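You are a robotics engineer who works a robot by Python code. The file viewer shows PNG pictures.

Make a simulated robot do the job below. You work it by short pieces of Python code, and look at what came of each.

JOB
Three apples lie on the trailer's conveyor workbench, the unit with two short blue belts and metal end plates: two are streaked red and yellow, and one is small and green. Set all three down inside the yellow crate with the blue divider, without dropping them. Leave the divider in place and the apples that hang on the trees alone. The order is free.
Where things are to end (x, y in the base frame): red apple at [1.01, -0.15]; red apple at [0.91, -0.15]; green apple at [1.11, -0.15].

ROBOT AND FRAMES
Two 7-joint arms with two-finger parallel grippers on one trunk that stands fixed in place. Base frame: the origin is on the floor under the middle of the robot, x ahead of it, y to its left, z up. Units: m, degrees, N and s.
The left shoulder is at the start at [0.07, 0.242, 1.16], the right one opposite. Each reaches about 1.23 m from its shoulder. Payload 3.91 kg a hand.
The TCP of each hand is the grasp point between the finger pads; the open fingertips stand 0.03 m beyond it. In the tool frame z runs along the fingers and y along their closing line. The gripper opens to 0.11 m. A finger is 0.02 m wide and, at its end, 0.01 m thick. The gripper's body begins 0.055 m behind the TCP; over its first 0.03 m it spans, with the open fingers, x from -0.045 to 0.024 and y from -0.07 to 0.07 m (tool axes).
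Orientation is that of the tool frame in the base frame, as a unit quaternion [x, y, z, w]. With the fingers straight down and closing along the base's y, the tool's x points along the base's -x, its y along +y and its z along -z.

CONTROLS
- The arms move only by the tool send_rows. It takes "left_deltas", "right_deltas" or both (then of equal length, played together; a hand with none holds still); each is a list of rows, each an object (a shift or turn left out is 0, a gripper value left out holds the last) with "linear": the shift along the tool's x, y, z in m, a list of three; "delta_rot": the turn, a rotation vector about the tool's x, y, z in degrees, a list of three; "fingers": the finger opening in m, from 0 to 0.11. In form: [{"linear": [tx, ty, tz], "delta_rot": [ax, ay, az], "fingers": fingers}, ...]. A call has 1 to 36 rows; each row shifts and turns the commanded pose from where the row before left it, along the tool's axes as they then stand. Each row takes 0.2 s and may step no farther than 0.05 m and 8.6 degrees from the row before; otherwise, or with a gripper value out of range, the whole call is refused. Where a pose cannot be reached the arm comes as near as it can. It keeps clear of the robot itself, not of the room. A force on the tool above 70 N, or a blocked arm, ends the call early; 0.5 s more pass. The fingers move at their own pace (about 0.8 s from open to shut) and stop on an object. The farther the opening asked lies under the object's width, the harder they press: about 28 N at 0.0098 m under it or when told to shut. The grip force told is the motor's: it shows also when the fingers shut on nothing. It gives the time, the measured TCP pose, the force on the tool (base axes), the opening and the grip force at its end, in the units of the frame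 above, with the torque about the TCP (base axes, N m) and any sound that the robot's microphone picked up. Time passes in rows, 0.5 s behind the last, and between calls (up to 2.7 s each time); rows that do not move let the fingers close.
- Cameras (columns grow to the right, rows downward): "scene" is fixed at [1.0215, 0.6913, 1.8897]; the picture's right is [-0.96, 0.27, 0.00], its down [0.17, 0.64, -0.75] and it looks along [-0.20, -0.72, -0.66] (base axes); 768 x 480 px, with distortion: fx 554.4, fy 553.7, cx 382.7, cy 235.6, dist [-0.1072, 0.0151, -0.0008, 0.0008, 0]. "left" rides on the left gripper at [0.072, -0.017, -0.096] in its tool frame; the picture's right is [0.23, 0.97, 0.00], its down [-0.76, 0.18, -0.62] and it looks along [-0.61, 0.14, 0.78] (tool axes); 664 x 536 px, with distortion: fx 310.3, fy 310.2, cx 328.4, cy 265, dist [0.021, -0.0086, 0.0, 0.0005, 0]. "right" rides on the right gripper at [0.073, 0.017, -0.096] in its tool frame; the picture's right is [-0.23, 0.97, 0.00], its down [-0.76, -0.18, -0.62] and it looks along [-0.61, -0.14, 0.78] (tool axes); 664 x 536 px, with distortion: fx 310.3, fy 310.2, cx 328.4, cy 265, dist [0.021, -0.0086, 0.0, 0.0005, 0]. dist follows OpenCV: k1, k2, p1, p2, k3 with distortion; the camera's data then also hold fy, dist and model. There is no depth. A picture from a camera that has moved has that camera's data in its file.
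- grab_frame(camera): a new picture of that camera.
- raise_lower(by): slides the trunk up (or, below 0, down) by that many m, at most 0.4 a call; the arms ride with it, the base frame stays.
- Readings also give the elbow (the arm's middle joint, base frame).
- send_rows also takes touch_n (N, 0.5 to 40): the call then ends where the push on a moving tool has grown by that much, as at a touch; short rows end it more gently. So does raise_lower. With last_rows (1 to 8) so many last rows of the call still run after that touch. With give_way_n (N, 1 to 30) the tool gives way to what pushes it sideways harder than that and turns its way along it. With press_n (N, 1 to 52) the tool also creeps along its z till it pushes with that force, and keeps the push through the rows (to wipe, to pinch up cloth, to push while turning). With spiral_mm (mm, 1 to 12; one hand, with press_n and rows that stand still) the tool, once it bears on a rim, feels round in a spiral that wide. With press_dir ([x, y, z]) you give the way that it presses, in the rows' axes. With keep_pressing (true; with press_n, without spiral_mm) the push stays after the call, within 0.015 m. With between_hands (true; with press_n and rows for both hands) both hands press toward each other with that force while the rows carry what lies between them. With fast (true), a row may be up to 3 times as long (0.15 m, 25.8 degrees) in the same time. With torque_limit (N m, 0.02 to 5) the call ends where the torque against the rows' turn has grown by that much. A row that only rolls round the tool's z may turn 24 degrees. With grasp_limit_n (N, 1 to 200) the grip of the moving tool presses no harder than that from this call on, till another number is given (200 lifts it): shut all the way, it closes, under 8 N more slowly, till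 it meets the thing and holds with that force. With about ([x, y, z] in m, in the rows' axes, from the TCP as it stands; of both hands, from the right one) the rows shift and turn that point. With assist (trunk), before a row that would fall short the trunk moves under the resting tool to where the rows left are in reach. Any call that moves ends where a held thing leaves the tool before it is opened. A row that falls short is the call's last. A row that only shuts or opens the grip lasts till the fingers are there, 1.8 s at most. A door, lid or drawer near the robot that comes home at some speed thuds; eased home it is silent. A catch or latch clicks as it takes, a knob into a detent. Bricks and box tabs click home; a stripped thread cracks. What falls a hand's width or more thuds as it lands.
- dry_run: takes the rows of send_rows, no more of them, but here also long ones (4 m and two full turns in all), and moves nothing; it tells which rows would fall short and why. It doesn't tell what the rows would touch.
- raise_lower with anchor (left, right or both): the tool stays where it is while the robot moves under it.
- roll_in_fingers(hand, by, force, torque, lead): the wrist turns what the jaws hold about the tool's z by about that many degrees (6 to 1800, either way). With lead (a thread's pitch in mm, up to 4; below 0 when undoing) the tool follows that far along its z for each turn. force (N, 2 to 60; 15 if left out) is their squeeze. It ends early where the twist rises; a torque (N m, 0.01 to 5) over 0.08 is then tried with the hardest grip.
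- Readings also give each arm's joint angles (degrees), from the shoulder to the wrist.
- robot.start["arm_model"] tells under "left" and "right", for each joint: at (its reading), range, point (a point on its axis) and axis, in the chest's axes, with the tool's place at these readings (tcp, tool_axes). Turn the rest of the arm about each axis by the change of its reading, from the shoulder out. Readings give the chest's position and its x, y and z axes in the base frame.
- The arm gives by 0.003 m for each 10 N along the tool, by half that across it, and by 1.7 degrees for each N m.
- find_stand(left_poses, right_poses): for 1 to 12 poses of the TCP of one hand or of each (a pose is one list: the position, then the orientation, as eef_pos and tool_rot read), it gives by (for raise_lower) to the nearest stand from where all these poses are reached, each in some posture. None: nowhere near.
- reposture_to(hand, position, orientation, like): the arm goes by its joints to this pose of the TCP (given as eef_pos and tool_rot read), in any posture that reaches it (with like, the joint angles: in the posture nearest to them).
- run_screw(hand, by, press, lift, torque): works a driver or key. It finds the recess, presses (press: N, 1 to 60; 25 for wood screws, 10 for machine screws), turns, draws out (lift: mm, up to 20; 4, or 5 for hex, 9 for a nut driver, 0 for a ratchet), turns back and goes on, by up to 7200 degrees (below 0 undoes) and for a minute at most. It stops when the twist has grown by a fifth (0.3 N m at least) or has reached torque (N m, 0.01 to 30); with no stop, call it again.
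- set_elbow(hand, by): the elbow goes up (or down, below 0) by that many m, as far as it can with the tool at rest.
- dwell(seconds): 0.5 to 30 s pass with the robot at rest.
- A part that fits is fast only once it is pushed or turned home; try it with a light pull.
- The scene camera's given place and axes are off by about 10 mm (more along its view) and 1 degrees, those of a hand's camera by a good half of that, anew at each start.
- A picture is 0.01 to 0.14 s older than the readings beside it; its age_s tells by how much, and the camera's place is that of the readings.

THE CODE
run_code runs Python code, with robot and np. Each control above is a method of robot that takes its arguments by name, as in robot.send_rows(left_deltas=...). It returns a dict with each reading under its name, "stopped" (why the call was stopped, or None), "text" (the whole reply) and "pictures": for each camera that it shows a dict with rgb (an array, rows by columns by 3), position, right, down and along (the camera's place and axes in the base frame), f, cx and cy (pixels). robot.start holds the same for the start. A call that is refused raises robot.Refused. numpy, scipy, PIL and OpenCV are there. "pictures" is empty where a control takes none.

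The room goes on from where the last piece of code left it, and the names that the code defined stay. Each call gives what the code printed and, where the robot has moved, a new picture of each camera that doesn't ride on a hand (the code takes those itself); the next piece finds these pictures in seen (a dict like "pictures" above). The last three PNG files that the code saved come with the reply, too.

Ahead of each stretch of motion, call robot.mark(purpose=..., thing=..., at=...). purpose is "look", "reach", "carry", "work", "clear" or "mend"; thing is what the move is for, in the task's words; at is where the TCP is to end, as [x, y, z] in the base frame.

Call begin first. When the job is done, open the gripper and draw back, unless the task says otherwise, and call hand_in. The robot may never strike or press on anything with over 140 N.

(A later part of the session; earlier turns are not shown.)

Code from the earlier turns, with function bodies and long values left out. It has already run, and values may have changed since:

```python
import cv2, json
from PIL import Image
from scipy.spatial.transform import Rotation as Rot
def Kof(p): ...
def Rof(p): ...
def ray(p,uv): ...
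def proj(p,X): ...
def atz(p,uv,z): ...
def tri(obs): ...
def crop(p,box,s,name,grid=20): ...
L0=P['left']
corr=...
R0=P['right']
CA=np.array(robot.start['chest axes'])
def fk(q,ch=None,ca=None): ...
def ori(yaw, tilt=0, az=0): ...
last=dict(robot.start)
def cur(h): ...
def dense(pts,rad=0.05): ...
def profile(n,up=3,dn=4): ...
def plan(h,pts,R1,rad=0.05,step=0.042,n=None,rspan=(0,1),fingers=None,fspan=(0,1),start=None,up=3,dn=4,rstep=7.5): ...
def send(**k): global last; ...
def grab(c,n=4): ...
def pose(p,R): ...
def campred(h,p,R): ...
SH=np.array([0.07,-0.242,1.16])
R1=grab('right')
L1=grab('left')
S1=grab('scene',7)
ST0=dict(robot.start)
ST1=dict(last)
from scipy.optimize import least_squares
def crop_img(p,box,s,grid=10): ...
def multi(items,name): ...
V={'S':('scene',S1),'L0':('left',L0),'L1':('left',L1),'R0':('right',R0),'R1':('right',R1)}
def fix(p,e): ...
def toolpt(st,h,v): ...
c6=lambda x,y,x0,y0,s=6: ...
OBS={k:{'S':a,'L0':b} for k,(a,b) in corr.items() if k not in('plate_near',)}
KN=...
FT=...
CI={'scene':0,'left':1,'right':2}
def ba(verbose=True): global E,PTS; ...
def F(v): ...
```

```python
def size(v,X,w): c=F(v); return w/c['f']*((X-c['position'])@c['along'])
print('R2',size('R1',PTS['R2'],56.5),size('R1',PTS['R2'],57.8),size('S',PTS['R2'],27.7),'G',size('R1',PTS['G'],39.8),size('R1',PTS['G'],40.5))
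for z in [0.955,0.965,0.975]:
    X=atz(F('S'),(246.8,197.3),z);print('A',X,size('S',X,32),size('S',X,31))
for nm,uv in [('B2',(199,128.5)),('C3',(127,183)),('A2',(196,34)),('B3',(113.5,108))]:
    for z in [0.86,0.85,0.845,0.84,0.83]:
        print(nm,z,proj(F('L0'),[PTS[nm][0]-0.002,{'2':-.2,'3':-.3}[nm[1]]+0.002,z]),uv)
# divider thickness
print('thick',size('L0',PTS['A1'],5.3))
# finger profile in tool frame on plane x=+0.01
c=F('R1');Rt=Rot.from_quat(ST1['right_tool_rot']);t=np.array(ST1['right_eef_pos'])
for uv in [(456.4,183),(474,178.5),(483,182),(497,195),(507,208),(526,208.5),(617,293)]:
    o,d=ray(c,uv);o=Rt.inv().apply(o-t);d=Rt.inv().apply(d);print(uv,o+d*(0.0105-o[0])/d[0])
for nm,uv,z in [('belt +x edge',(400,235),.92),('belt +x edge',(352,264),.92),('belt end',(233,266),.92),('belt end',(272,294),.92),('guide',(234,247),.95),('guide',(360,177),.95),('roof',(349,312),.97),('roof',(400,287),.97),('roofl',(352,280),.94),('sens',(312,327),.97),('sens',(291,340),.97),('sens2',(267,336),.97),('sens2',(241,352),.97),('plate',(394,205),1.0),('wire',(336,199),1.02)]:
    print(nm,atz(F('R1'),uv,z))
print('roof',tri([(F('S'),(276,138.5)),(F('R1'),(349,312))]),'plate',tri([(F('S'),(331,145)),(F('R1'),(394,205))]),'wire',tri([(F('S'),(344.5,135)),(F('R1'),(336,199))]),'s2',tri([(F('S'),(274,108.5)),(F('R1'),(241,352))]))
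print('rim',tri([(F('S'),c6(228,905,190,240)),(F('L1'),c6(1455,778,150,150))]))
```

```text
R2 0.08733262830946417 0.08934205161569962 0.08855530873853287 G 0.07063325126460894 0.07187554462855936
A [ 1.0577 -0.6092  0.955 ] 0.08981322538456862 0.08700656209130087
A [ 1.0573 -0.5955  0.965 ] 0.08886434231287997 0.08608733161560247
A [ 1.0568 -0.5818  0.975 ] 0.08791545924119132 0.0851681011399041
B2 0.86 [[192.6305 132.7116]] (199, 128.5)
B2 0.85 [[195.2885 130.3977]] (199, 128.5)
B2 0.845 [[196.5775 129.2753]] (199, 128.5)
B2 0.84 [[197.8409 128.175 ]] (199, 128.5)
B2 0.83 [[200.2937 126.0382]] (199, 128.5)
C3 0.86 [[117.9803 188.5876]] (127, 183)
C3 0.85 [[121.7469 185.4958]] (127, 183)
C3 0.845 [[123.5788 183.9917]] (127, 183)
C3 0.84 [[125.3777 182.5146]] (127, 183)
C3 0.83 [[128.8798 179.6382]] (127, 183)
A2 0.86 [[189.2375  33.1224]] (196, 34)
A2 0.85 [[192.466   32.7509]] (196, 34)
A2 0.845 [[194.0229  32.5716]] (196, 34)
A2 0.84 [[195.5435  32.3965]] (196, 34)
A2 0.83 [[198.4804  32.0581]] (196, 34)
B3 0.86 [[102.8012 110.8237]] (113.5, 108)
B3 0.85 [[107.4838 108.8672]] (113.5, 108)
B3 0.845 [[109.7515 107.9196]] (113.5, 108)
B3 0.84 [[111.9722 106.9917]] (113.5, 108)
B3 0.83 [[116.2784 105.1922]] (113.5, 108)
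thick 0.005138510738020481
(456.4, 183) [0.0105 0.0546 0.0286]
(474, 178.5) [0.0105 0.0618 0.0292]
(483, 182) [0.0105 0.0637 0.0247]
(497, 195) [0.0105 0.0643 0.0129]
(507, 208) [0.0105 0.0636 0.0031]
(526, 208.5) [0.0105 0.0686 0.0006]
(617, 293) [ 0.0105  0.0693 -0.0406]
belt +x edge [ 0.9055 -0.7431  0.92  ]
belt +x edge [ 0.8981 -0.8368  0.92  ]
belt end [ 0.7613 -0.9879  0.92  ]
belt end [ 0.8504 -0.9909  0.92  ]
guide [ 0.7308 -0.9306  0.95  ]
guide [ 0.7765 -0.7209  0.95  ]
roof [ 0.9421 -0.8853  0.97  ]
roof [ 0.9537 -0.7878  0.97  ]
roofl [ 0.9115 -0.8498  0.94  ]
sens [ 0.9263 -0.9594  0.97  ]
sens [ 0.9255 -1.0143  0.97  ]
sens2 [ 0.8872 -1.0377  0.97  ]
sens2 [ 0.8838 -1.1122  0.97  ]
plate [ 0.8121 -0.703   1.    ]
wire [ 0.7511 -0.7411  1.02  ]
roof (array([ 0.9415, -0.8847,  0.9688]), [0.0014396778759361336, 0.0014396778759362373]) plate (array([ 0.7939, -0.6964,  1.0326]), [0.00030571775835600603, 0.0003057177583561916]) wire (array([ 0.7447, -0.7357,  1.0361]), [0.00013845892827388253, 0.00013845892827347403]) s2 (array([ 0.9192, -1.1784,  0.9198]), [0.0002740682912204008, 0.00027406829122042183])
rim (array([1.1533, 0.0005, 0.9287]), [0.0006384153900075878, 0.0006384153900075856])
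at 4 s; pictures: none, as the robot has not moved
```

```python
def long_rows(seq,start=None):
    p,R=start or cur('right');rows=[]
    for q,Q in seq:
        q=np.array(q);rows.append({'linear':R.inv().apply(q-p).tolist(),'delta_rot':(R.inv()*Q).as_rotvec(degrees=True).tolist()});p,R=q,Q
    return rows
def dry(seq): return robot.dry_run(right_deltas=long_rows(seq))['text']
for t in [0,3,6]: print('R2',t,dry([([0.844,-0.855,1.1],ori(-45,t,-38)),([0.844,-0.855,0.985],ori(-45,t,-38))]))
for t in [20,25,30,33,36]:
    R=ori(-42,t,-42);g=np.array([0.8756,-0.9616,0.949])
    print('G',t,dry([(g-R.apply([0,0,.12]),R),(g-R.apply([0,0,.022]),R)]))
for t in [5,10,15,18,21]:
    R=ori(40,t,5);g=np.array([1.11,-0.15,0.87])
    print('Gplace',t,dry([([0.9,-0.15,1.15],R),(g-R.apply([0,0,.022])+[0,0,.09],R),(g-R.apply([0,0,.022]),R)]))
for y in [-45,45,135]: print('cell',y,dry([([0.85,-0.5,1.15],ori(y/2)),([0.905,-0.15,1.15],ori(y)),([0.905,-0.15,0.903],ori(y))]))
multi([(L1,(0,220,160,340),5),(S1,(320,190,420,290),6)],'a.png')
for uv in [(361,240),(360,262),(364,270),(372,272),(385,266),(397,255),(402,240),(397,220)]:
    print(uv,[(z,atz(F('S'),uv,z)[:2].round(3).tolist(),proj(F('L1'),atz(F('S'),uv,z))[0].round().tolist()) for z in [0.96,0.99,1.02]])
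```

```text
R2 0 every row is in reach
R2 3 every row is in reach
R2 6 every row is in reach
G 20 every row is in reach
G 25 every row is in reach
G 30 every row is in reach
G 33 every row is in reach
G 36 every row is in reach
Gplace 5 right hand would fall short: row 1, 2, 3 (row 1: the arm would meet the robot's body; short by 0.268 m and 32.0 degrees; another posture of the arm reaches the last pose; with assist the robot looks for a place from which the rows are in reach)
Gplace 10 right hand would fall short: row 1, 2, 3 (row 1: the arm would meet the robot's body; short by 0.274 m and 33.0 degrees; another posture of the arm reaches the last pose; with assist the robot looks for a place from which the rows are in reach)
Gplace 15 right hand would fall short: row 1, 2, 3 (row 1: the arm would meet the robot's body; short by 0.28 m and 34.0 degrees; another posture of the arm reaches the last pose; with assist the robot looks for a place from which the rows are in reach)
Gplace 18 right hand would fall short: row 1, 2, 3 (row 1: the arm would meet the robot's body; short by 0.284 m and 35.0 degrees; another posture of the arm reaches the last pose; with assist the robot looks for a place from which the rows are in reach)
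Gplace 21 right hand would fall short: row 1, 2, 3 (row 1: the arm would meet the robot's body; short by 0.287 m and 35.0 degrees; another posture of the arm reaches the last pose; with assist the robot looks for a place from which the rows are in reach)
cell -45 right hand would fall short: row 2, 3 (row 2: the arm would meet the robot's body; short by 0.243 m and 15.0 degrees; another posture of the arm reaches the last pose; with assist the robot looks for a place from which the rows are in reach)
cell 45 right hand would fall short: row 2, 3 (row 2: the arm would meet the robot's body; short by 0.197 m and 12.0 degrees; another posture of the arm reaches the last pose; with assist the robot looks for a place from which the rows are in reach)
cell 135 right hand would fall short: row 2, 3 (row 2: the arm would meet the robot's body; short by 0.197 m and 38.0 degrees; another posture of the arm reaches the last pose; with assist the robot looks for a place from which the rows are in reach)
(361, 240) [(0.96, [0.789, -0.345], [134.0, 267.0]), (0.99, [0.796, -0.312], [138.0, 278.0]), (1.02, [0.803, -0.279], [143.0, 290.0])]
(360, 262) [(0.96, [0.81, -0.267], [162.0, 259.0]), (0.99, [0.816, -0.236], [167.0, 271.0]), (1.02, [0.823, -0.206], [173.0, 283.0])]
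(364, 270) [(0.96, [0.807, -0.237], [167.0, 254.0]), (0.99, [0.814, -0.208], [173.0, 265.0]), (1.02, [0.82, -0.178], [179.0, 278.0])]
(372, 272) [(0.96, [0.79, -0.226], [160.0, 247.0]), (0.99, [0.797, -0.197], [166.0, 259.0]), (1.02, [0.805, -0.168], [172.0, 272.0])]
(385, 266) [(0.96, [0.754, -0.238], [135.0, 240.0]), (0.99, [0.763, -0.208], [141.0, 252.0]), (1.02, [0.771, -0.179], [146.0, 265.0])]
(397, 255) [(0.96, [0.715, -0.268], [103.0, 235.0]), (0.99, [0.725, -0.237], [108.0, 247.0]), (1.02, [0.735, -0.207], [113.0, 260.0])]
(402, 240) [(0.96, [0.687, -0.318], [75.0, 237.0]), (0.99, [0.698, -0.286], [79.0, 249.0]), (1.02, [0.708, -0.254], [83.0, 262.0])]
(397, 220) [(0.96, [0.677, -0.399], [57.0, 250.0]), (0.99, [0.688, -0.364], [60.0, 261.0]), (1.02, [0.699, -0.329], [64.0, 273.0])]
at 4 s; pictures: scene, a.png
```

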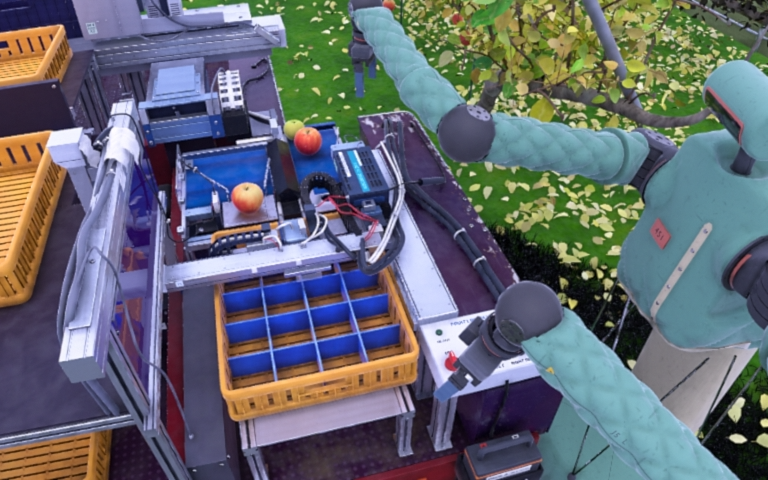

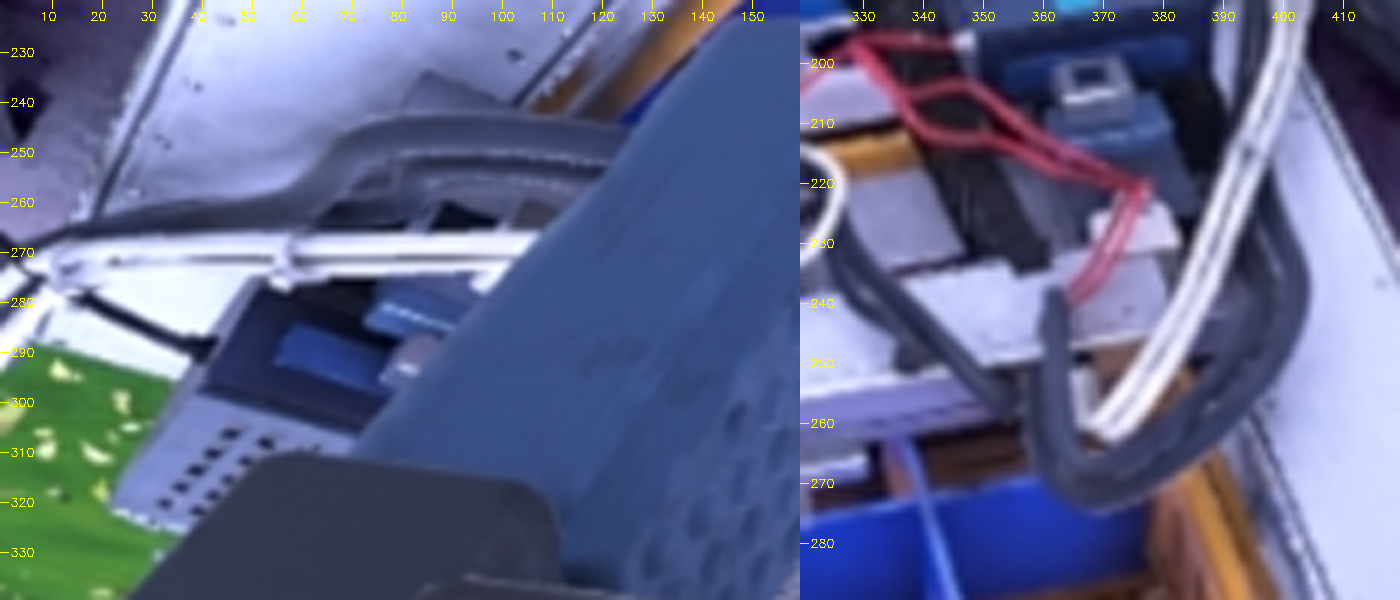

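```python
ca2=CA@CA; ch2=np.array([0.0236,-0.001,1.16])
def fk2(q): return fk(q,ch2,np.array([[0.9998,0,-0.0202],[0,1,0],[0.0202,0,0.9998]]))
print(fk2(last['right_joint angles'])[0],last['right_eef_pos'])
def ik(p,R,q0,j3):
    def f(q):
        t,T,_=fk2(q);return np.r_[(t-p)*100,(Rot.from_matrix(T)*R.inv()).as_rotvec()*30,(q[2]-j3)*.1]
    s=least_squares(f,q0);return s.x,s.cost
q0=np.array(last['right_joint angles'])
pre=np.array([0.844,-0.855,1.10])
for j3 in [0,-15,-30,-45]:
    q,c=ik(pre,ori(135),[115,38,j3,36,j3,80,0],j3);print(j3,q.round(1),round(c,5),fk2(q)[2][3])
    for pp in [[0.905,-.15,1.15],[0.905,-.15,.903],[1.005,-.15,.903]]:
        qq,c=ik(np.array(pp),ori(135),[115,0,j3,66,j3,80,40],j3);print('    ',qq.round(1),fk2(qq)[2][3])
q1,c=ik(pre,ori(135),[115,38,-25,36,-25,80,0],-25)
for u in np.linspace(0,1,9):
    t,T,pts=fk2(q0+(q1-q0)*u);print(round(u,2),t,T[:,2],pts[3])
```

```text
[ 0.6881 -0.6898  1.2416] [0.6883, -0.6892, 1.2392]
0 [ 71.6  42.1   0.   45.8 194.8 120.7  12.1] 0.0 [ 0.4733 -0.6042  1.0659]
     [ 64.7  -7.8   0.   79.5 174.4 143.7  47.5] [ 0.58   -0.168   0.9598]
     [ 46.2  -8.2  -0.   82.6 172.8 128.3  46.4] [ 0.4906 -0.1649  0.8128]
     [  56.6   -6.5   -0.    62.    -4.   241.9 -131.5] [ 0.5481 -0.1807  0.8908]
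-15 [  72.7   47.8  -15.    45.8 -147.9  118.2   18.7] 0.0 [ 0.4454 -0.6357  1.0815]
     [  66.2    3.7  -15.    79.5 -155.   141.5   68. ] [ 0.5888 -0.2674  0.9702]
     [  47.8    4.   -15.    82.6 -162.7  127.1   63.1] [ 0.5028 -0.27    0.8203]
     [  57.7    1.9  -15.    62.  -164.6  117.1   58.9] [ 0.5555 -0.2507  0.8971]
-30 [  75.7   52.5  -30.    45.8 -133.3  114.7   23.4] 0.0 [ 0.4225 -0.6592  1.1041]
     [  70.5   14.   -30.    79.5 -130.7  134.2   82.3] [ 0.5899 -0.3546  1.0092]
     [  52.3   14.7  -30.    82.6 -141.7  121.2   76.5] [ 0.5162 -0.3616  0.8593]
     [  60.9    9.6  -30.    62.  -146.4  113.4   67.9] [ 0.5637 -0.3141  0.9231]
-45 [  80.4   56.1  -45.    45.8 -121.1  110.9   26.6] 0.0 [ 0.405  -0.6755  1.13  ]
     [  76.9   22.   -45.    79.5 -113.6  125.    89.8] [ 0.5848 -0.42    1.0659]
     [  59.1   23.1  -45.    82.6 -125.6  113.    85.3] [ 0.5285 -0.4295  0.9178]
     [  65.8   15.9  -45.    62.  -130.5  107.7   74.7] [ 0.5717 -0.3647  0.9638]
0.0 [ 0.6881 -0.6898  1.2416] [ 0.0023 -0.0064 -1.    ] [ 0.5973 -0.2079  1.3251]
0.12 [ 0.5655 -0.757   1.3365] [-0.5131 -0.1455 -0.8459] [ 0.6058 -0.2748  1.2955]
0.25 [ 0.4861 -0.7525  1.467 ] [-0.8943 -0.0373 -0.4458] [ 0.605  -0.3393  1.2635]
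0.38 [ 0.491  -0.6864  1.587 ] [-0.9516  0.3071  0.0051] [ 0.5953 -0.4007  1.2306]
0.5 [ 0.5875 -0.6008  1.64  ] [-0.6396  0.7251  0.2551] [ 0.5771 -0.4587  1.1981]
0.62 [ 0.7361 -0.5518  1.5894] [-0.1225  0.9823  0.1416] [ 0.5509 -0.513   1.1672]
0.75 [ 0.8655 -0.5814  1.4429] [ 0.2953  0.9106 -0.289 ] [ 0.5173 -0.5635  1.139 ]
0.88 [ 0.9094 -0.6942  1.255 ] [ 0.3506  0.5191 -0.7795] [ 0.4767 -0.61    1.1149]
1.0 [ 0.844 -0.855  1.1  ] [ 0.  0. -1.] [ 0.4295 -0.6522  1.096 ]
at 4 s; pictures: none, as the robot has not moved
```

```python
def swap_eval(qs,qe,show=False):
    a=fk2(qs)[0];b=fk2(qe)[0];dev=0;zmin=9;ez=9;L=0;pp=a
    for u in np.linspace(0,1,13):
        t,T,pts=fk2(qs+(qe-qs)*u);s=np.clip((t-a)@(b-a)/((b-a)@(b-a)),0,1);d=np.linalg.norm(t-a-s*(b-a))
        dev=max(dev,d);zmin=min(zmin,t[2]);ez=min(ez,pts[3][2]);L+=np.linalg.norm(t-pp);pp=t
        if show: print(round(u,2),t,T[:,2],pts[3],round(d,3))
    return round(dev,3),round(min(a[2],b[2])-zmin,3),round(ez,3),round(L,3)
az=-38;uaz=np.array([np.cos(np.radians(az)),np.sin(np.radians(az)),0])
def wpose(dist,zw,lean,yaw=-40):
    R=ori(yaw,lean,az);w=SH+uaz*np.sqrt(dist**2-(zw-SH[2])**2)+[0,0,zw-SH[2]];return w+R.apply([0,0,.19]),R
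for d in [1.0,1.01,1.02,1.03,1.04]:
    print(d,wpose(d,1.35,60)[0],dry([wpose(d,1.35,60)]))
out=[]
for d in [1.0,1.02]:
  for lean in [30,50,70,85]:
    for zw in [1.33,1.42]:
        ps,Rs=wpose(d,zw,lean);qs,c=ik(ps,Rs,[105,22,85,30,90,60,125],85)
        for le in [0,20,40]:
            for j3 in [-45,-70]:
                pe,Re=wpose(d,1.28,le,-45);qe,c2=ik(pe,Re,[90,50,j3,30,70,-90,20],j3)
                out.append((swap_eval(qs,qe),d,lean,zw,le,j3,ps.round(2),pe.round(2),qs.round(0),qe.round(0),round(c+c2,3)))
for o in sorted(out,key=lambda o:o[0][0])[:40]: print(o)
```

```text
85.,  36., 119.,  35., 146.]), array([ 83.,  52., -45.,  37.,  44., -70.,  22.]), np.float64(0.0))
((np.float64(0.341), np.float64(0.0), np.float64(1.143), np.float64(1.057)), 1.02, 70, 1.33, 20, -45, array([ 1.  , -0.97,  1.27]), array([ 0.92, -0.91,  1.1 ]), array([101.,  20.,  85.,  36., 119.,  35., 146.]), array([ 83.,  52., -45.,  37.,  49., -89.,  21.]), np.float64(0.0))
((np.float64(0.343), np.float64(0.0), np.float64(1.128), np.float64(1.243)), 1.0, 85, 1.42, 0, -45, array([ 0.98, -0.95,  1.4 ]), array([ 0.85, -0.85,  1.09]), array([107.,  16.,  85.,  44., 135.,  29., 127.]), array([  80.,   55.,  -45.,   44.,   58., -110.,   26.]), np.float64(0.0))
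((np.float64(0.344), np.float64(0.0), np.float64(1.18), np.float64(1.174)), 1.02, 85, 1.42, 40, -70, array([ 1.  , -0.97,  1.4 ]), array([ 0.96, -0.94,  1.13]), array([107.,  20.,  85.,  36., 130.,  26., 133.]), array([ 92.,  55., -70.,  37.,  61., -65.,  26.]), np.float64(0.0))
((np.float64(0.346), np.float64(0.0), np.float64(1.143), np.float64(1.066)), 1.02, 50, 1.42, 40, -45, array([ 0.96, -0.94,  1.3 ]), array([ 0.96, -0.94,  1.13]), array([107.,  20.,  85.,  36.,  98.,  55., 158.]), array([ 83.,  52., -45.,  37.,  44., -70.,  22.]), np.float64(0.0))
((np.float64(0.347), np.float64(0.0), np.float64(1.143), np.float64(1.118)), 1.02, 50, 1.42, 20, -45, array([ 0.96, -0.94,  1.3 ]), array([ 0.92, -0.91,  1.1 ]), array([107.,  20.,  85.,  36.,  98.,  55., 158.]), array([ 83.,  52., -45.,  37.,  49., -89.,  21.]), np.float64(0.0))
((np.float64(0.348), np.float64(0.0), np.float64(1.143), np.float64(1.105)), 1.02, 70, 1.33, 0, -45, array([ 1.  , -0.97,  1.27]), array([ 0.87, -0.87,  1.09]), array([101.,  20.,  85.,  36., 119.,  35., 146.]), array([  83.,   52.,  -45.,   37.,   54., -108.,   22.]), np.float64(0.0))
((np.float64(0.349), np.float64(-0.0), np.float64(1.143), np.float64(1.158)), 1.02, 50, 1.42, 0, -45, array([ 0.96, -0.94,  1.3 ]), array([ 0.87, -0.87,  1.09]), array([107.,  20.,  85.,  36.,  98.,  55., 158.]), array([  83.,   52.,  -45.,   37.,   54., -108.,   22.]), np.float64(0.0))
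((np.float64(0.354), np.float64(0.0), np.float64(1.18), np.float64(1.243)), 1.02, 85, 1.42, 20, -70, array([ 1.  , -0.97,  1.4 ]), array([ 0.92, -0.91,  1.1 ]), array([107.,  20.,  85.,  36., 130.,  26., 133.]), array([ 92.,  55., -70.,  37.,  67., -84.,  25.]), np.float64(0.0))
((np.float64(0.355), np.float64(0.0), np.float64(1.128), np.float64(1.149)), 1.0, 70, 1.42, 40, -45, array([ 0.97, -0.95,  1.36]), array([ 0.95, -0.93,  1.13]), array([107.,  16.,  85.,  44., 116.,  40., 143.]), array([ 80.,  55., -45.,  44.,  46., -72.,  26.]), np.float64(0.0))
((np.float64(0.359), np.float64(0.0), np.float64(1.128), np.float64(1.206)), 1.0, 70, 1.42, 20, -45, array([ 0.97, -0.95,  1.36]), array([ 0.9 , -0.89,  1.1 ]), array([107.,  16.,  85.,  44., 116.,  40., 143.]), array([ 80.,  55., -45.,  44.,  52., -91.,  25.]), np.float64(0.0))
((np.float64(0.359), np.float64(0.0), np.float64(1.128), np.float64(1.117)), 1.0, 85, 1.33, 40, -45, array([ 1.  , -0.97,  1.31]), array([ 0.95, -0.93,  1.13]), array([101.,  17.,  85.,  44., 146.,  27., 121.]), array([ 80.,  55., -45.,  44.,  46., -72.,  26.]), np.float64(0.0))
((np.float64(0.365), np.float64(0.0), np.float64(1.128), np.float64(1.247)), 1.0, 70, 1.42, 0, -45, array([ 0.97, -0.95,  1.36]), array([ 0.85, -0.85,  1.09]), array([107.,  16.,  85.,  44., 116.,  40., 143.]), array([  80.,   55.,  -45.,   44.,   58., -110.,   26.]), np.float64(0.0))
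((np.float64(0.366), np.float64(0.0), np.float64(1.18), np.float64(1.29)), 1.02, 85, 1.42, 0, -70, array([ 1.  , -0.97,  1.4 ]), array([ 0.87, -0.87,  1.09]), array([107.,  20.,  85.,  36., 130.,  26., 133.]), array([  92.,   55.,  -70.,   37.,   73., -103.,   25.]), np.float64(0.0))
((np.float64(0.37), np.float64(0.0), np.float64(1.128), np.float64(1.188)), 1.0, 85, 1.33, 20, -45, array([ 1.  , -0.97,  1.31]), array([ 0.9 , -0.89,  1.1 ]), array([101.,  17.,  85.,  44., 146.,  27., 121.]), array([ 80.,  55., -45.,  44.,  52., -91.,  25.]), np.float64(0.0))
((np.float64(0.375), np.float64(0.0), np.float64(1.18), np.float64(1.198)), 1.02, 70, 1.42, 40, -70, array([ 0.99, -0.96,  1.36]), array([ 0.96, -0.94,  1.13]), array([107.,  20.,  85.,  36., 111.,  38., 149.]), array([ 92.,  55., -70.,  37.,  61., -65.,  26.]), np.float64(0.0))
((np.float64(0.379), np.float64(0.0), np.float64(1.18), np.float64(1.159)), 1.02, 85, 1.33, 40, -70, array([ 1.01, -0.98,  1.31]), array([ 0.96, -0.94,  1.13]), array([101.,  20.,  85.,  36., 141.,  24., 127.]), array([ 92.,  55., -70.,  37.,  61., -65.,  26.]), np.float64(0.0))
((np.float64(0.38), np.float64(0.0), np.float64(1.143), np.float64(1.046)), 1.02, 50, 1.33, 40, -45, array([ 0.98, -0.95,  1.21]), array([ 0.96, -0.94,  1.13]), array([101.,  20.,  85.,  36., 105.,  52., 157.]), array([ 83.,  52., -45.,  37.,  44., -70.,  22.]), np.float64(0.0))
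((np.float64(0.381), np.float64(0.0), np.float64(1.143), np.float64(1.1)), 1.02, 50, 1.33, 20, -45, array([ 0.98, -0.95,  1.21]), array([ 0.92, -0.91,  1.1 ]), array([101.,  20.,  85.,  36., 105.,  52., 157.]), array([ 83.,  52., -45.,  37.,  49., -89.,  21.]), np.float64(0.0))
((np.float64(0.381), np.float64(0.0), np.float64(1.18), np.float64(1.257)), 1.02, 70, 1.42, 20, -70, array([ 0.99, -0.96,  1.36]), array([ 0.92, -0.91,  1.1 ]), array([107.,  20.,  85.,  36., 111.,  38., 149.]), array([ 92.,  55., -70.,  37.,  67., -84.,  25.]), np.float64(0.0))
((np.float64(0.382), np.float64(0.0), np.float64(1.128), np.float64(1.237)), 1.0, 85, 1.33, 0, -45, array([ 1.  , -0.97,  1.31]), array([ 0.85, -0.85,  1.09]), array([101.,  17.,  85.,  44., 146.,  27., 121.]), array([  80.,   55.,  -45.,   44.,   58., -110.,   26.]), np.float64(0.0))
((np.float64(0.385), np.float64(0.0), np.float64(1.143), np.float64(1.21)), 1.02, 30, 1.42, 0, -45, array([ 0.92, -0.91,  1.26]), array([ 0.87, -0.87,  1.09]), array([107.,  20.,  85.,  36.,  90.,  74., 162.]), array([  83.,   52.,  -45.,   37.,   54., -108.,   22.]), np.float64(0.0))
((np.float64(0.385), np.float64(0.0), np.float64(1.143), np.float64(1.174)), 1.02, 30, 1.42, 20, -45, array([ 0.92, -0.91,  1.26]), array([ 0.92, -0.91,  1.1 ]), array([107.,  20.,  85.,  36.,  90.,  74., 162.]), array([ 83.,  52., -45.,  37.,  49., -89.,  21.]), np.float64(0.0))
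((np.float64(0.385), np.float64(0.0), np.float64(1.143), np.float64(1.127)), 1.02, 30, 1.42, 40, -45, array([ 0.92, -0.91,  1.26]), array([ 0.96, -0.94,  1.13]), array([107.,  20.,  85.,  36.,  90.,  74., 162.]), array([ 83.,  52., -45.,  37.,  44., -70.,  22.]), np.float64(0.0))
((np.float64(0.385), np.float64(0.0), np.float64(1.143), np.float64(1.142)), 1.02, 50, 1.33, 0, -45, array([ 0.98, -0.95,  1.21]), array([ 0.87, -0.87,  1.09]), array([101.,  20.,  85.,  36., 105.,  52., 157.]), array([  83.,   52.,  -45.,   37.,   54., -108.,   22.]), np.float64(0.0))
((np.float64(0.388), np.float64(0.0), np.float64(1.128), np.float64(1.132)), 1.0, 70, 1.33, 40, -45, array([ 0.99, -0.96,  1.27]), array([ 0.95, -0.93,  1.13]), array([101.,  17.,  85.,  44., 124.,  37., 140.]), array([ 80.,  55., -45.,  44.,  46., -72.,  26.]), np.float64(0.0))
((np.float64(0.389), np.float64(0.0), np.float64(1.18), np.float64(1.298)), 1.02, 70, 1.42, 0, -70, array([ 0.99, -0.96,  1.36]), array([ 0.87, -0.87,  1.09]), array([107.,  20.,  85.,  36., 111.,  38., 149.]), array([  92.,   55.,  -70.,   37.,   73., -103.,   25.]), np.float64(0.0))
((np.float64(0.391), np.float64(0.0), np.float64(1.18), np.float64(1.233)), 1.02, 85, 1.33, 20, -70, array([ 1.01, -0.98,  1.31]), array([ 0.92, -0.91,  1.1 ]), array([101.,  20.,  85.,  36., 141.,  24., 127.]), array([ 92.,  55., -70.,  37.,  67., -84.,  25.]), np.float64(0.0))
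((np.float64(0.395), np.float64(0.0), np.float64(1.128), np.float64(1.192)), 1.0, 70, 1.33, 20, -45, array([ 0.99, -0.96,  1.27]), array([ 0.9 , -0.89,  1.1 ]), array([101.,  17.,  85.,  44., 124.,  37., 140.]), array([ 80.,  55., -45.,  44.,  52., -91.,  25.]), np.float64(0.0))
at 4 s; pictures: scene
```

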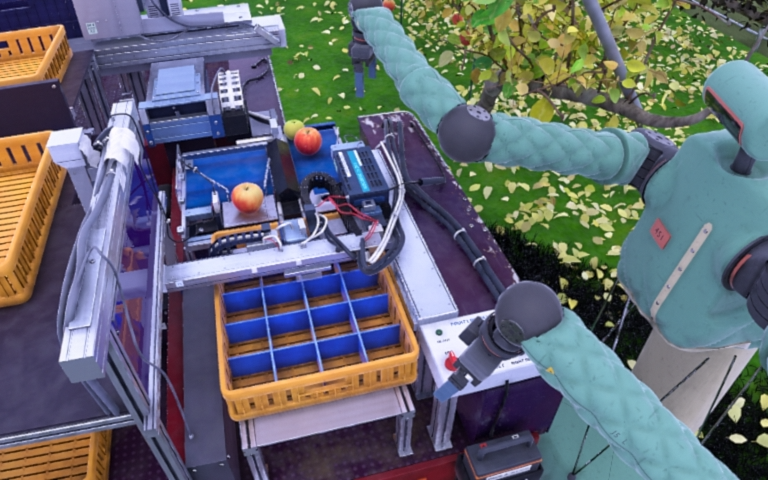

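```python
for d in [1.0,1.01,1.02,1.03,1.04]:
    print(d,wpose(d,1.35,60)[0],dry([wpose(d,1.35,60)])[:200])
for o in sorted(out,key=lambda o:o[0][0])[:8]: print([float(x) for x in o[0]],*o[1:])
print(np.linalg.norm(fk2(q0)[2][5]-fk2(q0)[2][1]),fk2(q0)[2][1])
for j4 in [2,10,15,20,25,30,36,44]:
    q=q0.copy();q[3]=j4;pts=fk2(q)[2];print(j4,np.linalg.norm(pts[5]-pts[1]))
cell=[([0.905,-0.15,1.15],ori(-45)),([0.905,-0.15,0.903],ori(-45))]
for lean in [30,60,85]:
    for z in [1.15,1.35]:
        print(lean,z,dry([([0.844,-0.855,0.985],ori(-45)),([0.844,-0.855,1.1],ori(-45)),([0.95,-0.6,z],ori(-30,lean,-20)),([1.0,-0.2,z],ori(-10,lean,0))]+cell)[:150])
```

```text
1.0 [ 0.9733 -0.9478  1.255 ] every row is in reach
1.01 [ 0.9813 -0.954   1.255 ] every row is in reach
1.02 [ 0.9894 -0.9603  1.255 ] every row is in reach
1.03 [ 0.9974 -0.9666  1.255 ] every row is in reach
1.04 [ 1.0054 -0.9728  1.255 ] every row is in reach
[0.27, 0.0, 1.143, 0.99] 1.02 85 1.42 40 -45 [ 1.   -0.97  1.4 ] [ 0.96 -0.94  1.13] [107.  20.  85.  36. 130.  26. 133.] [ 83.  52. -45.  37.  44. -70.  22.] 0.0
[0.278, 0.0, 1.143, 1.062] 1.02 85 1.42 20 -45 [ 1.   -0.97  1.4 ] [ 0.92 -0.91  1.1 ] [107.  20.  85.  36. 130.  26. 133.] [ 83.  52. -45.  37.  49. -89.  21.] 0.0
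[0.288, -0.0, 1.143, 1.113] 1.02 85 1.42 0 -45 [ 1.   -0.97  1.4 ] [ 0.87 -0.87  1.09] [107.  20.  85.  36. 130.  26. 133.] [  83.   52.  -45.   37.   54. -108.   22.] 0.0
[0.301, 0.0, 1.143, 1.01] 1.02 70 1.42 40 -45 [ 0.99 -0.96  1.36] [ 0.96 -0.94  1.13] [107.  20.  85.  36. 111.  38. 149.] [ 83.  52. -45.  37.  44. -70.  22.] 0.0
[0.305, 0.0, 1.143, 1.072] 1.02 70 1.42 20 -45 [ 0.99 -0.96  1.36] [ 0.92 -0.91  1.1 ] [107.  20.  85.  36. 111.  38. 149.] [ 83.  52. -45.  37.  49. -89.  21.] 0.0
[0.305, 0.0, 1.143, 0.979] 1.02 85 1.33 40 -45 [ 1.01 -0.98  1.31] [ 0.96 -0.94  1.13] [101.  20.  85.  36. 141.  24. 127.] [ 83.  52. -45.  37.  44. -70.  22.] 0.0
[0.311, -0.0, 1.143, 1.117] 1.02 70 1.42 0 -45 [ 0.99 -0.96  1.36] [ 0.87 -0.87  1.09] [107.  20.  85.  36. 111.  38. 149.] [  83.   52.  -45.   37.   54. -108.   22.] 0.0
[0.316, 0.0, 1.143, 1.056] 1.02 85 1.33 20 -45 [ 1.01 -0.98  1.31] [ 0.92 -0.91  1.1 ] [101.  20.  85.  36. 141.  24. 127.] [ 83.  52. -45.  37.  49. -89.  21.] 0.0
0.8001810386081015 [ 0.0819 -0.2414  1.1606]
2 1.0410730202064697
10 1.0424573477164722
15 1.040746959265733
20 1.0370585887709083
25 1.0313992912875374
30 1.0237798928979946
36 1.0120700695606122
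44 0.9921561753155681
30 1.15 right hand would fall short: row 4, 5, 6 (row 4: the arm would meet the robot's body; short by 0.144 m and 7.0 degrees; another posture of the arm rea
30 1.35 right hand would fall short: row 4, 5, 6 (row 4: the arm would meet the robot's body; short by 0.135 m and 6.0 degrees; another posture of the arm rea
60 1.15 right hand would fall short: row 4, 5, 6 (row 4: the arm would meet the robot's body; short by 0.206 m and 10.0 degrees; another posture of the arm re
60 1.35 right hand would fall short: row 4, 5, 6 (row 4: the arm would meet the robot's body; short by 0.212 m and 11.0 degrees; another posture of the arm re
85 1.15 right hand would fall short: row 3, 4, 5, 6 (row 3: joint 5 at its end (1 is at the shoulder); short by 0.016 m and 5.0 degrees; another posture of th
85 1.35 right hand would fall short: row 4, 5, 6 (row 4: the arm would meet the robot's body; short by 0.323 m and 16.0 degrees; another posture of the arm re
at 4 s; pictures: scene
```

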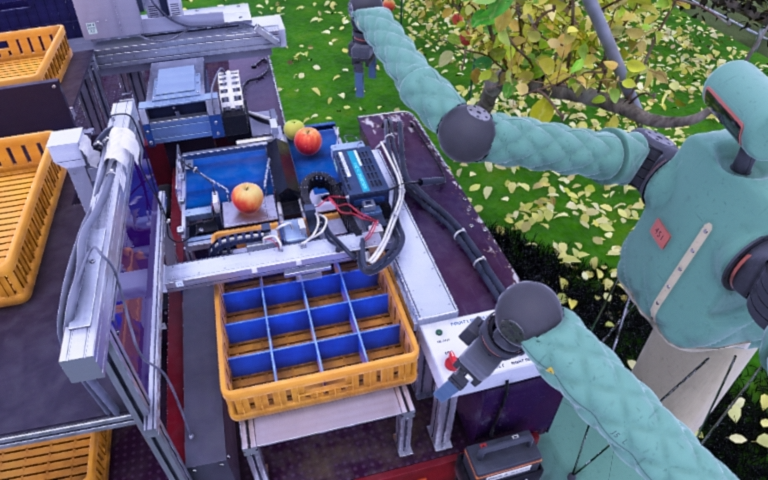

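```python
SH=np.array([0.082,-0.2414,1.16])
out=[]
for j4 in [15,22]:
  for j6 in [12,25]:
    for j1 in [102,108]:
      for j2 in [22,30]:
        qs=np.array([j1,j2,85,j4,80,j6,125.])
        ps,Ts,_=fk2(qs)
        for pe,le in [([0.85,-0.86,1.13],0),([0.86,-0.87,1.2],0),([0.89,-0.89,1.2],10),([0.93,-0.92,1.2],25)]:
            for j3 in [-60,-90,-115]:
                qe,c2=ik(np.array(pe),ori(-45,le,az),[100,50,j3,35,80,-90,20],j3)
                out.append(([float(x) for x in swap_eval(qs,qe)],j3,ps.round(2),pe,le,qs.round(0),qe.round(0),round(float(c2),3)))
for j3 in [-60,-90,-115]:
    for o in sorted([o for o in out if o[1]==j3],key=lambda o:o[0][0])[:7]: print(*o)
```

```text
[0.172, 0.0, 1.224, 0.673] -60 [ 1.   -1.01  1.43] [0.93, -0.92, 1.2] 25 [108.  30.  85.  15.  80.  12. 125.] [ 97.  50. -60.  28.  55. -85.  18.] 0.0
[0.179, 0.0, 1.224, 0.66] -60 [ 1.09 -0.87  1.45] [0.93, -0.92, 1.2] 25 [108.  22.  85.  15.  80.  12. 125.] [ 97.  50. -60.  28.  55. -85.  18.] 0.0
[0.182, 0.0, 1.231, 0.692] -60 [ 1.09 -0.87  1.45] [0.89, -0.89, 1.2] 10 [108.  22.  85.  15.  80.  12. 125.] [  98.   49.  -60.   27.   57. -101.   18.] 0.0
[0.182, 0.0, 1.231, 0.705] -60 [ 1.   -1.01  1.43] [0.89, -0.89, 1.2] 10 [108.  30.  85.  15.  80.  12. 125.] [  98.   49.  -60.   27.   57. -101.   18.] 0.0
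[0.189, 0.0, 1.23, 0.716] -60 [ 1.09 -0.87  1.45] [0.86, -0.87, 1.2] 0 [108.  22.  85.  15.  80.  12. 125.] [  98.   50.  -60.   29.   60. -111.   19.] 0.0
[0.19, 0.0, 1.23, 0.727] -60 [ 1.   -1.01  1.43] [0.86, -0.87, 1.2] 0 [108.  30.  85.  15.  80.  12. 125.] [  98.   50.  -60.   29.   60. -111.   19.] 0.0
[0.198, 0.0, 1.175, 0.813] -60 [ 1.   -1.01  1.43] [0.85, -0.86, 1.13] 0 [108.  30.  85.  15.  80.  12. 125.] [  90.   56.  -60.   41.   67. -109.   26.] 0.0
[0.241, 0.0, 1.257, 0.826] -90 [ 1.09 -0.87  1.45] [0.93, -0.92, 1.2] 25 [108.  22.  85.  15.  80.  12. 125.] [106.  51. -90.  28.  78. -79.  21.] 0.0
[0.243, 0.0, 1.257, 0.839] -90 [ 1.   -1.01  1.43] [0.93, -0.92, 1.2] 25 [108.  30.  85.  15.  80.  12. 125.] [106.  51. -90.  28.  78. -79.  21.] 0.0
[0.246, 0.0, 1.264, 0.851] -90 [ 1.09 -0.87  1.45] [0.89, -0.89, 1.2] 10 [108.  22.  85.  15.  80.  12. 125.] [107.  51. -90.  27.  81. -95.  20.] 0.0
[0.253, 0.0, 1.264, 0.864] -90 [ 1.   -1.01  1.43] [0.89, -0.89, 1.2] 10 [108.  30.  85.  15.  80.  12. 125.] [107.  51. -90.  27.  81. -95.  20.] 0.0
[0.255, -0.0, 1.264, 0.877] -90 [ 1.09 -0.87  1.45] [0.86, -0.87, 1.2] 0 [108.  22.  85.  15.  80.  12. 125.] [ 107.   51.  -90.   29.   84. -105.   21.] 0.0
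[0.264, -0.0, 1.264, 0.888] -90 [ 1.   -1.01  1.43] [0.86, -0.87, 1.2] 0 [108.  30.  85.  15.  80.  12. 125.] [ 107.   51.  -90.   29.   84. -105.   21.] 0.0
[0.28, 0.0, 1.257, 0.937] -90 [ 1.04 -0.93  1.45] [0.93, -0.92, 1.2] 25 [108.  22.  85.  22.  80.  12. 125.] [106.  51. -90.  28.  78. -79.  21.] 0.0
[0.294, 0.0, 1.287, 0.974] -115 [ 1.09 -0.87  1.45] [0.93, -0.92, 1.2] 25 [108.  22.  85.  15.  80.  12. 125.] [ 113.   50. -115.   28.   98.  -75.   21.] 0.0
[0.3, 0.0, 1.293, 0.995] -115 [ 1.09 -0.87  1.45] [0.89, -0.89, 1.2] 10 [108.  22.  85.  15.  80.  12. 125.] [ 114.   50. -115.   27.  101.  -90.   20.] 0.0
[0.304, 0.0, 1.287, 0.985] -115 [ 1.   -1.01  1.43] [0.93, -0.92, 1.2] 25 [108.  30.  85.  15.  80.  12. 125.] [ 113.   50. -115.   28.   98.  -75.   21.] 0.0
[0.313, 0.0, 1.295, 1.023] -115 [ 1.09 -0.87  1.45] [0.86, -0.87, 1.2] 0 [108.  22.  85.  15.  80.  12. 125.] [ 114.   50. -115.   29.  103. -100.   21.] 0.0
[0.315, 0.0, 1.293, 1.006] -115 [ 1.   -1.01  1.43] [0.89, -0.89, 1.2] 10 [108.  30.  85.  15.  80.  12. 125.] [ 114.   50. -115.   27.  101.  -90.   20.] 0.0
[0.327, 0.0, 1.295, 1.033] -115 [ 1.   -1.01  1.43] [0.86, -0.87, 1.2] 0 [108.  30.  85.  15.  80.  12. 125.] [ 114.   50. -115.   29.  103. -100.   21.] 0.0
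[0.334, 0.0, 1.287, 1.032] -115 [ 1.09 -0.87  1.41] [0.93, -0.92, 1.2] 25 [108.  22.  85.  15.  80.  25. 125.] [ 113.   50. -115.   28.   98.  -75.   21.] 0.0
at 4 s; pictures: none, as the robot has not moved
```

```python
qs=np.array([103,27,80,17,80,12,120.])
for pe in [[0.865,-0.875,1.11],[0.87,-0.885,1.11],[0.87,-0.885,1.09]]:
    for j3 in [-50,-60,-70]:
        qe,c2=ik(np.array(pe),ori(-45),[100,50,j3,35,80,-90,20],j3);print(pe,qe.round(),[float(x) for x in swap_eval(qs,qe)])
ps,Ts,_=fk2(qs);Rs=Rot.from_matrix(Ts);print(ps,Ts)
rr=plan('right',[ps],Rs);print(len(rr),robot.dry_run(right_deltas=rr)['text'])
p,R=cur('right');q=q0.copy()
for r in rr:
    p=p+R.apply(r['linear']);R=R*Rot.from_rotvec(r['delta_rot'],degrees=True);q,c=ik(p,R,q,82);print(p,q.round(),proj(F('S'),p).round())
crop(S1,(60,0,420,150),4,'a.png')
```

```text
[0.865, -0.875, 1.11] [  87.   52.  -50.   34.   57. -108.   21.] [0.16, 0.0, 1.165, 0.691]
[0.865, -0.875, 1.11] [  90.   53.  -60.   34.   65. -106.   22.] [0.183, 0.0, 1.178, 0.745]
[0.865, -0.875, 1.11] [  94.   54.  -70.   34.   72. -104.   23.] [0.21, 0.0, 1.192, 0.803]
[0.87, -0.885, 1.11] [  89.   50.  -50.   28.   54. -107.   18.] [0.149, 0.0, 1.178, 0.675]
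[0.87, -0.885, 1.11] [  92.   51.  -60.   28.   62. -105.   19.] [0.169, 0.0, 1.189, 0.722]
[0.87, -0.885, 1.11] [  95.   52.  -70.   28.   71. -103.   20.] [0.193, 0.0, 1.2, 0.773]
[0.87, -0.885, 1.09] [  87.   51.  -50.   30.   55. -106.   18.] [0.143, 0.0, 1.165, 0.682]
[0.87, -0.885, 1.09] [  90.   52.  -60.   30.   64. -104.   20.] [0.165, 0.0, 1.176, 0.731]
[0.87, -0.885, 1.09] [  93.   52.  -70.   30.   72. -102.   20.] [0.187, 0.0, 1.189, 0.783]
[ 1.0366 -0.977   1.37  ] [[-0.6911  0.2436  0.6804]
 [-0.6424  0.2242 -0.7328]
 [-0.3311 -0.9436  0.0016]]
17 right hand would fall short: row 17 (row 17: the arm is stretched; short by 0.005 m and 1.0 degrees; the last pose is in reach with the trunk moved by 0.05 m; with assist the robot looks for a place from which the rows are in reach)
[ 0.6941 -0.694   1.2414] [108.  -7.  82.  87.  73.  99. 127.] [[363.  75.]]
[ 0.7083 -0.7058  1.2467] [108.  -7.  82.  86.  74.  96. 126.] [[357.  72.]]
[ 0.7309 -0.7244  1.2552] [108.  -7.  82.  83.  75.  90. 125.] [[347.  67.]]
[ 0.756  -0.7451  1.2646] [108.  -6.  82.  81.  76.  84. 124.] [[337.  62.]]
[ 0.781  -0.7658  1.274 ] [108.  -5.  82.  78.  78.  78. 123.] [[326.  57.]]
[ 0.8061 -0.7865  1.2834] [108.  -4.  82.  75.  80.  72. 121.] [[316.  52.]]
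[ 0.8311 -0.8072  1.2928] [107.  -3.  82.  72.  81.  65. 119.] [[306.  47.]]
[ 0.8562 -0.8279  1.3022] [107.  -1.  82.  69.  84.  59. 117.] [[295.  42.]]
[ 0.8813 -0.8486  1.3116] [106.   0.  82.  66.  86.  53. 115.] [[285.  37.]]
[ 0.9063 -0.8693  1.321 ] [105.   2.  82.  63.  89.  46. 112.] [[275.  32.]]
[ 0.9314 -0.89    1.3304] [105.   5.  82.  58.  92.  40. 109.] [[265.  27.]]
[ 0.9564 -0.9107  1.3399] [104.   8.  82.  53.  95.  33. 105.] [[255.  22.]]
[ 0.9815 -0.9314  1.3493] [103.  11.  82.  47.  98.  27. 101.] [[245.  17.]]
[ 1.0047 -0.9506  1.358 ] [103.  16.  82.  39. 100.  20.  99.] [[236.  13.]]
[ 1.0216 -0.9646  1.3643] [103.  20.  82.  30.  97.  16. 101.] [[230.  10.]]
[ 1.0323 -0.9734  1.3683] [103.  24.  82.  22.  88.  13. 110.] [[226.   8.]]
[ 1.0366 -0.977   1.37  ] [103.  27.  82.  17.  78.  12. 120.] [[224.   7.]]
at 4 s; pictures: scene, a.png
```

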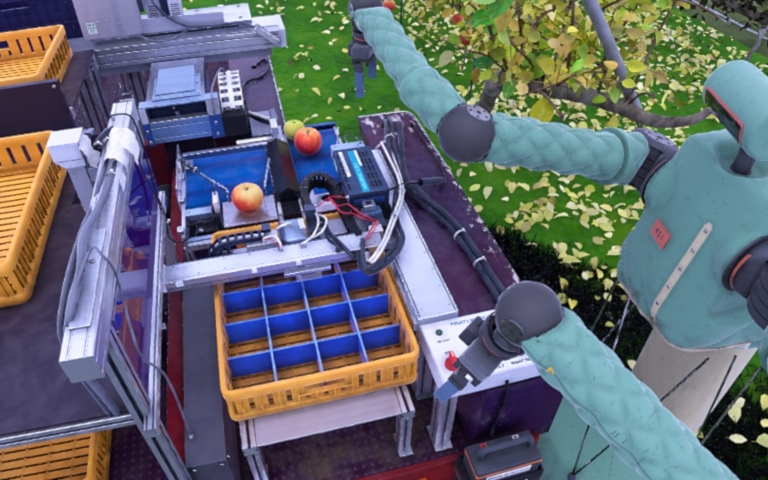

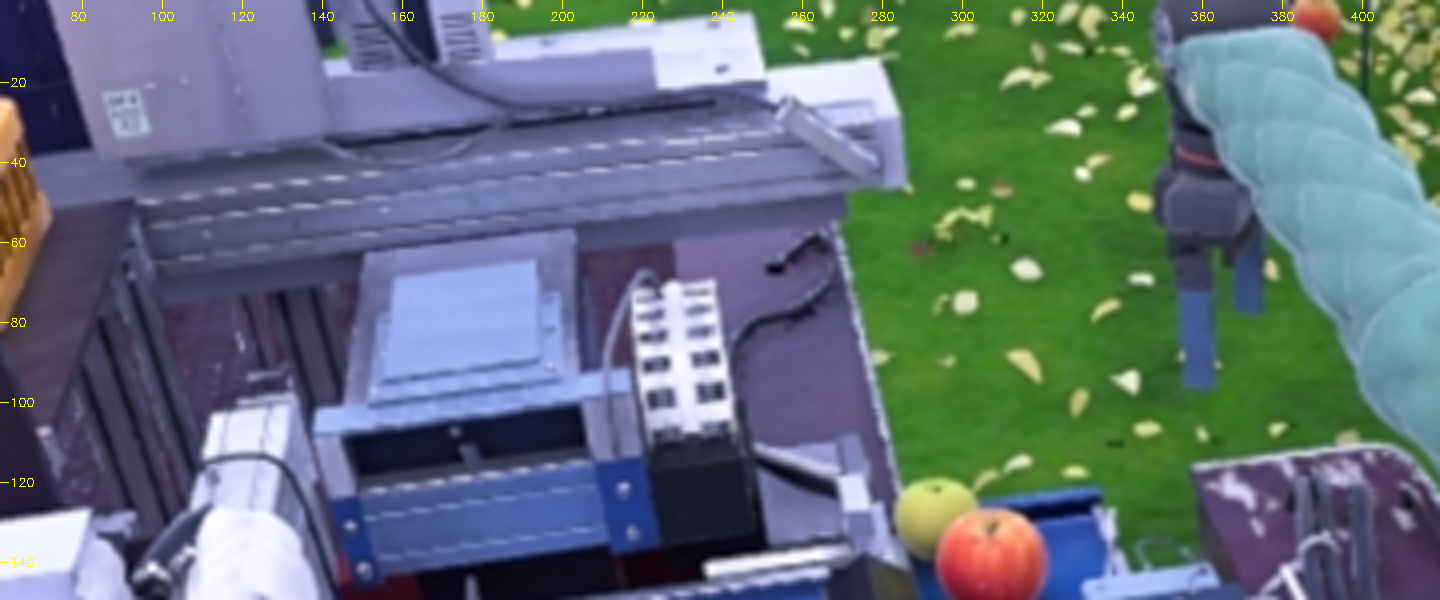

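```python
u=(ps-SH)/np.linalg.norm(ps-SH)
for b in [0.002,0.004,0.006]:
    print(b,robot.dry_run(right_deltas=plan('right',[ps-u*b],Rs))['text'][:100])
pt=ps-u*0.006
rr=plan('right',[pt],Rs,dn=5)
t=robot.dry_run(right_deltas=rr)['text'];print(t)
if t.startswith('every'):
    robot.mark(purpose='reach',thing='red apple on the belt',at=pt.round(3).tolist())
    r=send(right_deltas=rr)
    qs=np.array(last['right_joint angles'])
    print(fk2(qs)[0])
    for pe in [[0.86,-0.868,1.11],[0.865,-0.875,1.10],[0.87,-0.882,1.10]]:
        for j3 in [-40,-50,-60,-70]:
            qe,c2=ik(np.array(pe),ori(-45),[100,50,j3,35,80,-90,20],j3);print(pe,qe.round(),[float(x) for x in swap_eval(qs,qe)])
    R2v=grab('right');crop(R2v,(0,0,664,536),2,'a.png',40)
```

```text
0.002 right hand would fall short: row 17 (row 17: the arm is stretched; short by 0.005 m and 1.0 degrees;
0.004 every row is in reach
0.006 every row is in reach
every row is in reach
stopped None {'time': 8.3, 'right_eef_pos': [1.0361, -0.9772, 1.3649], 'right_tool_rot': [-0.134, 0.698, -0.605, 0.359], 'right_force': [0.0, 0.1, 0.0], 'right_ft_torque': [-0.01, 0.0, 0.01], 'right_finger_gap': 0.1099, 'right_gripper_force': 0.0, 'right_joint angles': [100.0, 27.5, 61.6, 17.3, 95.7, 16.1, 124.2], 'right_elbow': [0.5252, -0.521, 1.2555], 'chest position': [0.0118, -0.0018, 1.1602]}
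[ 1.0364 -0.9749  1.3696]
[0.86, -0.868, 1.11] [  83.   52.  -40.   38.   50. -111.   21.] [0.134, 0.0, 1.143, 0.644]
[0.86, -0.868, 1.11] [  86.   53.  -50.   38.   58. -109.   23.] [0.156, 0.0, 1.157, 0.69]
[0.86, -0.868, 1.11] [  89.   55.  -60.   38.   66. -107.   24.] [0.18, 0.0, 1.172, 0.741]
[0.86, -0.868, 1.11] [  93.   56.  -70.   38.   73. -104.   25.] [0.207, 0.0, 1.188, 0.796]
[0.865, -0.875, 1.1] [  84.   51.  -40.   34.   49. -110.   20.] [0.125, 0.0, 1.146, 0.639]
[0.865, -0.875, 1.1] [  86.   52.  -50.   34.   57. -107.   21.] [0.145, 0.0, 1.159, 0.681]
[0.865, -0.875, 1.1] [  89.   53.  -60.   34.   65. -105.   22.] [0.167, 0.0, 1.173, 0.728]
[0.865, -0.875, 1.1] [  93.   54.  -70.   34.   73. -103.   23.] [0.192, 0.0, 1.187, 0.779]
[0.87, -0.882, 1.1] [  86.   49.  -40.   30.   47. -108.   17.] [0.12, 0.0, 1.158, 0.633]
[0.87, -0.882, 1.1] [  88.   50.  -50.   30.   55. -106.   19.] [0.138, 0.0, 1.169, 0.67]
[0.87, -0.882, 1.1] [  91.   52.  -60.   30.   64. -105.   20.] [0.159, 0.0, 1.18, 0.712]
[0.87, -0.882, 1.1] [  94.   52.  -70.   30.   71. -103.   21.] [0.181, 0.0, 1.193, 0.758]
at 8 s; pictures: scene, a.png
```

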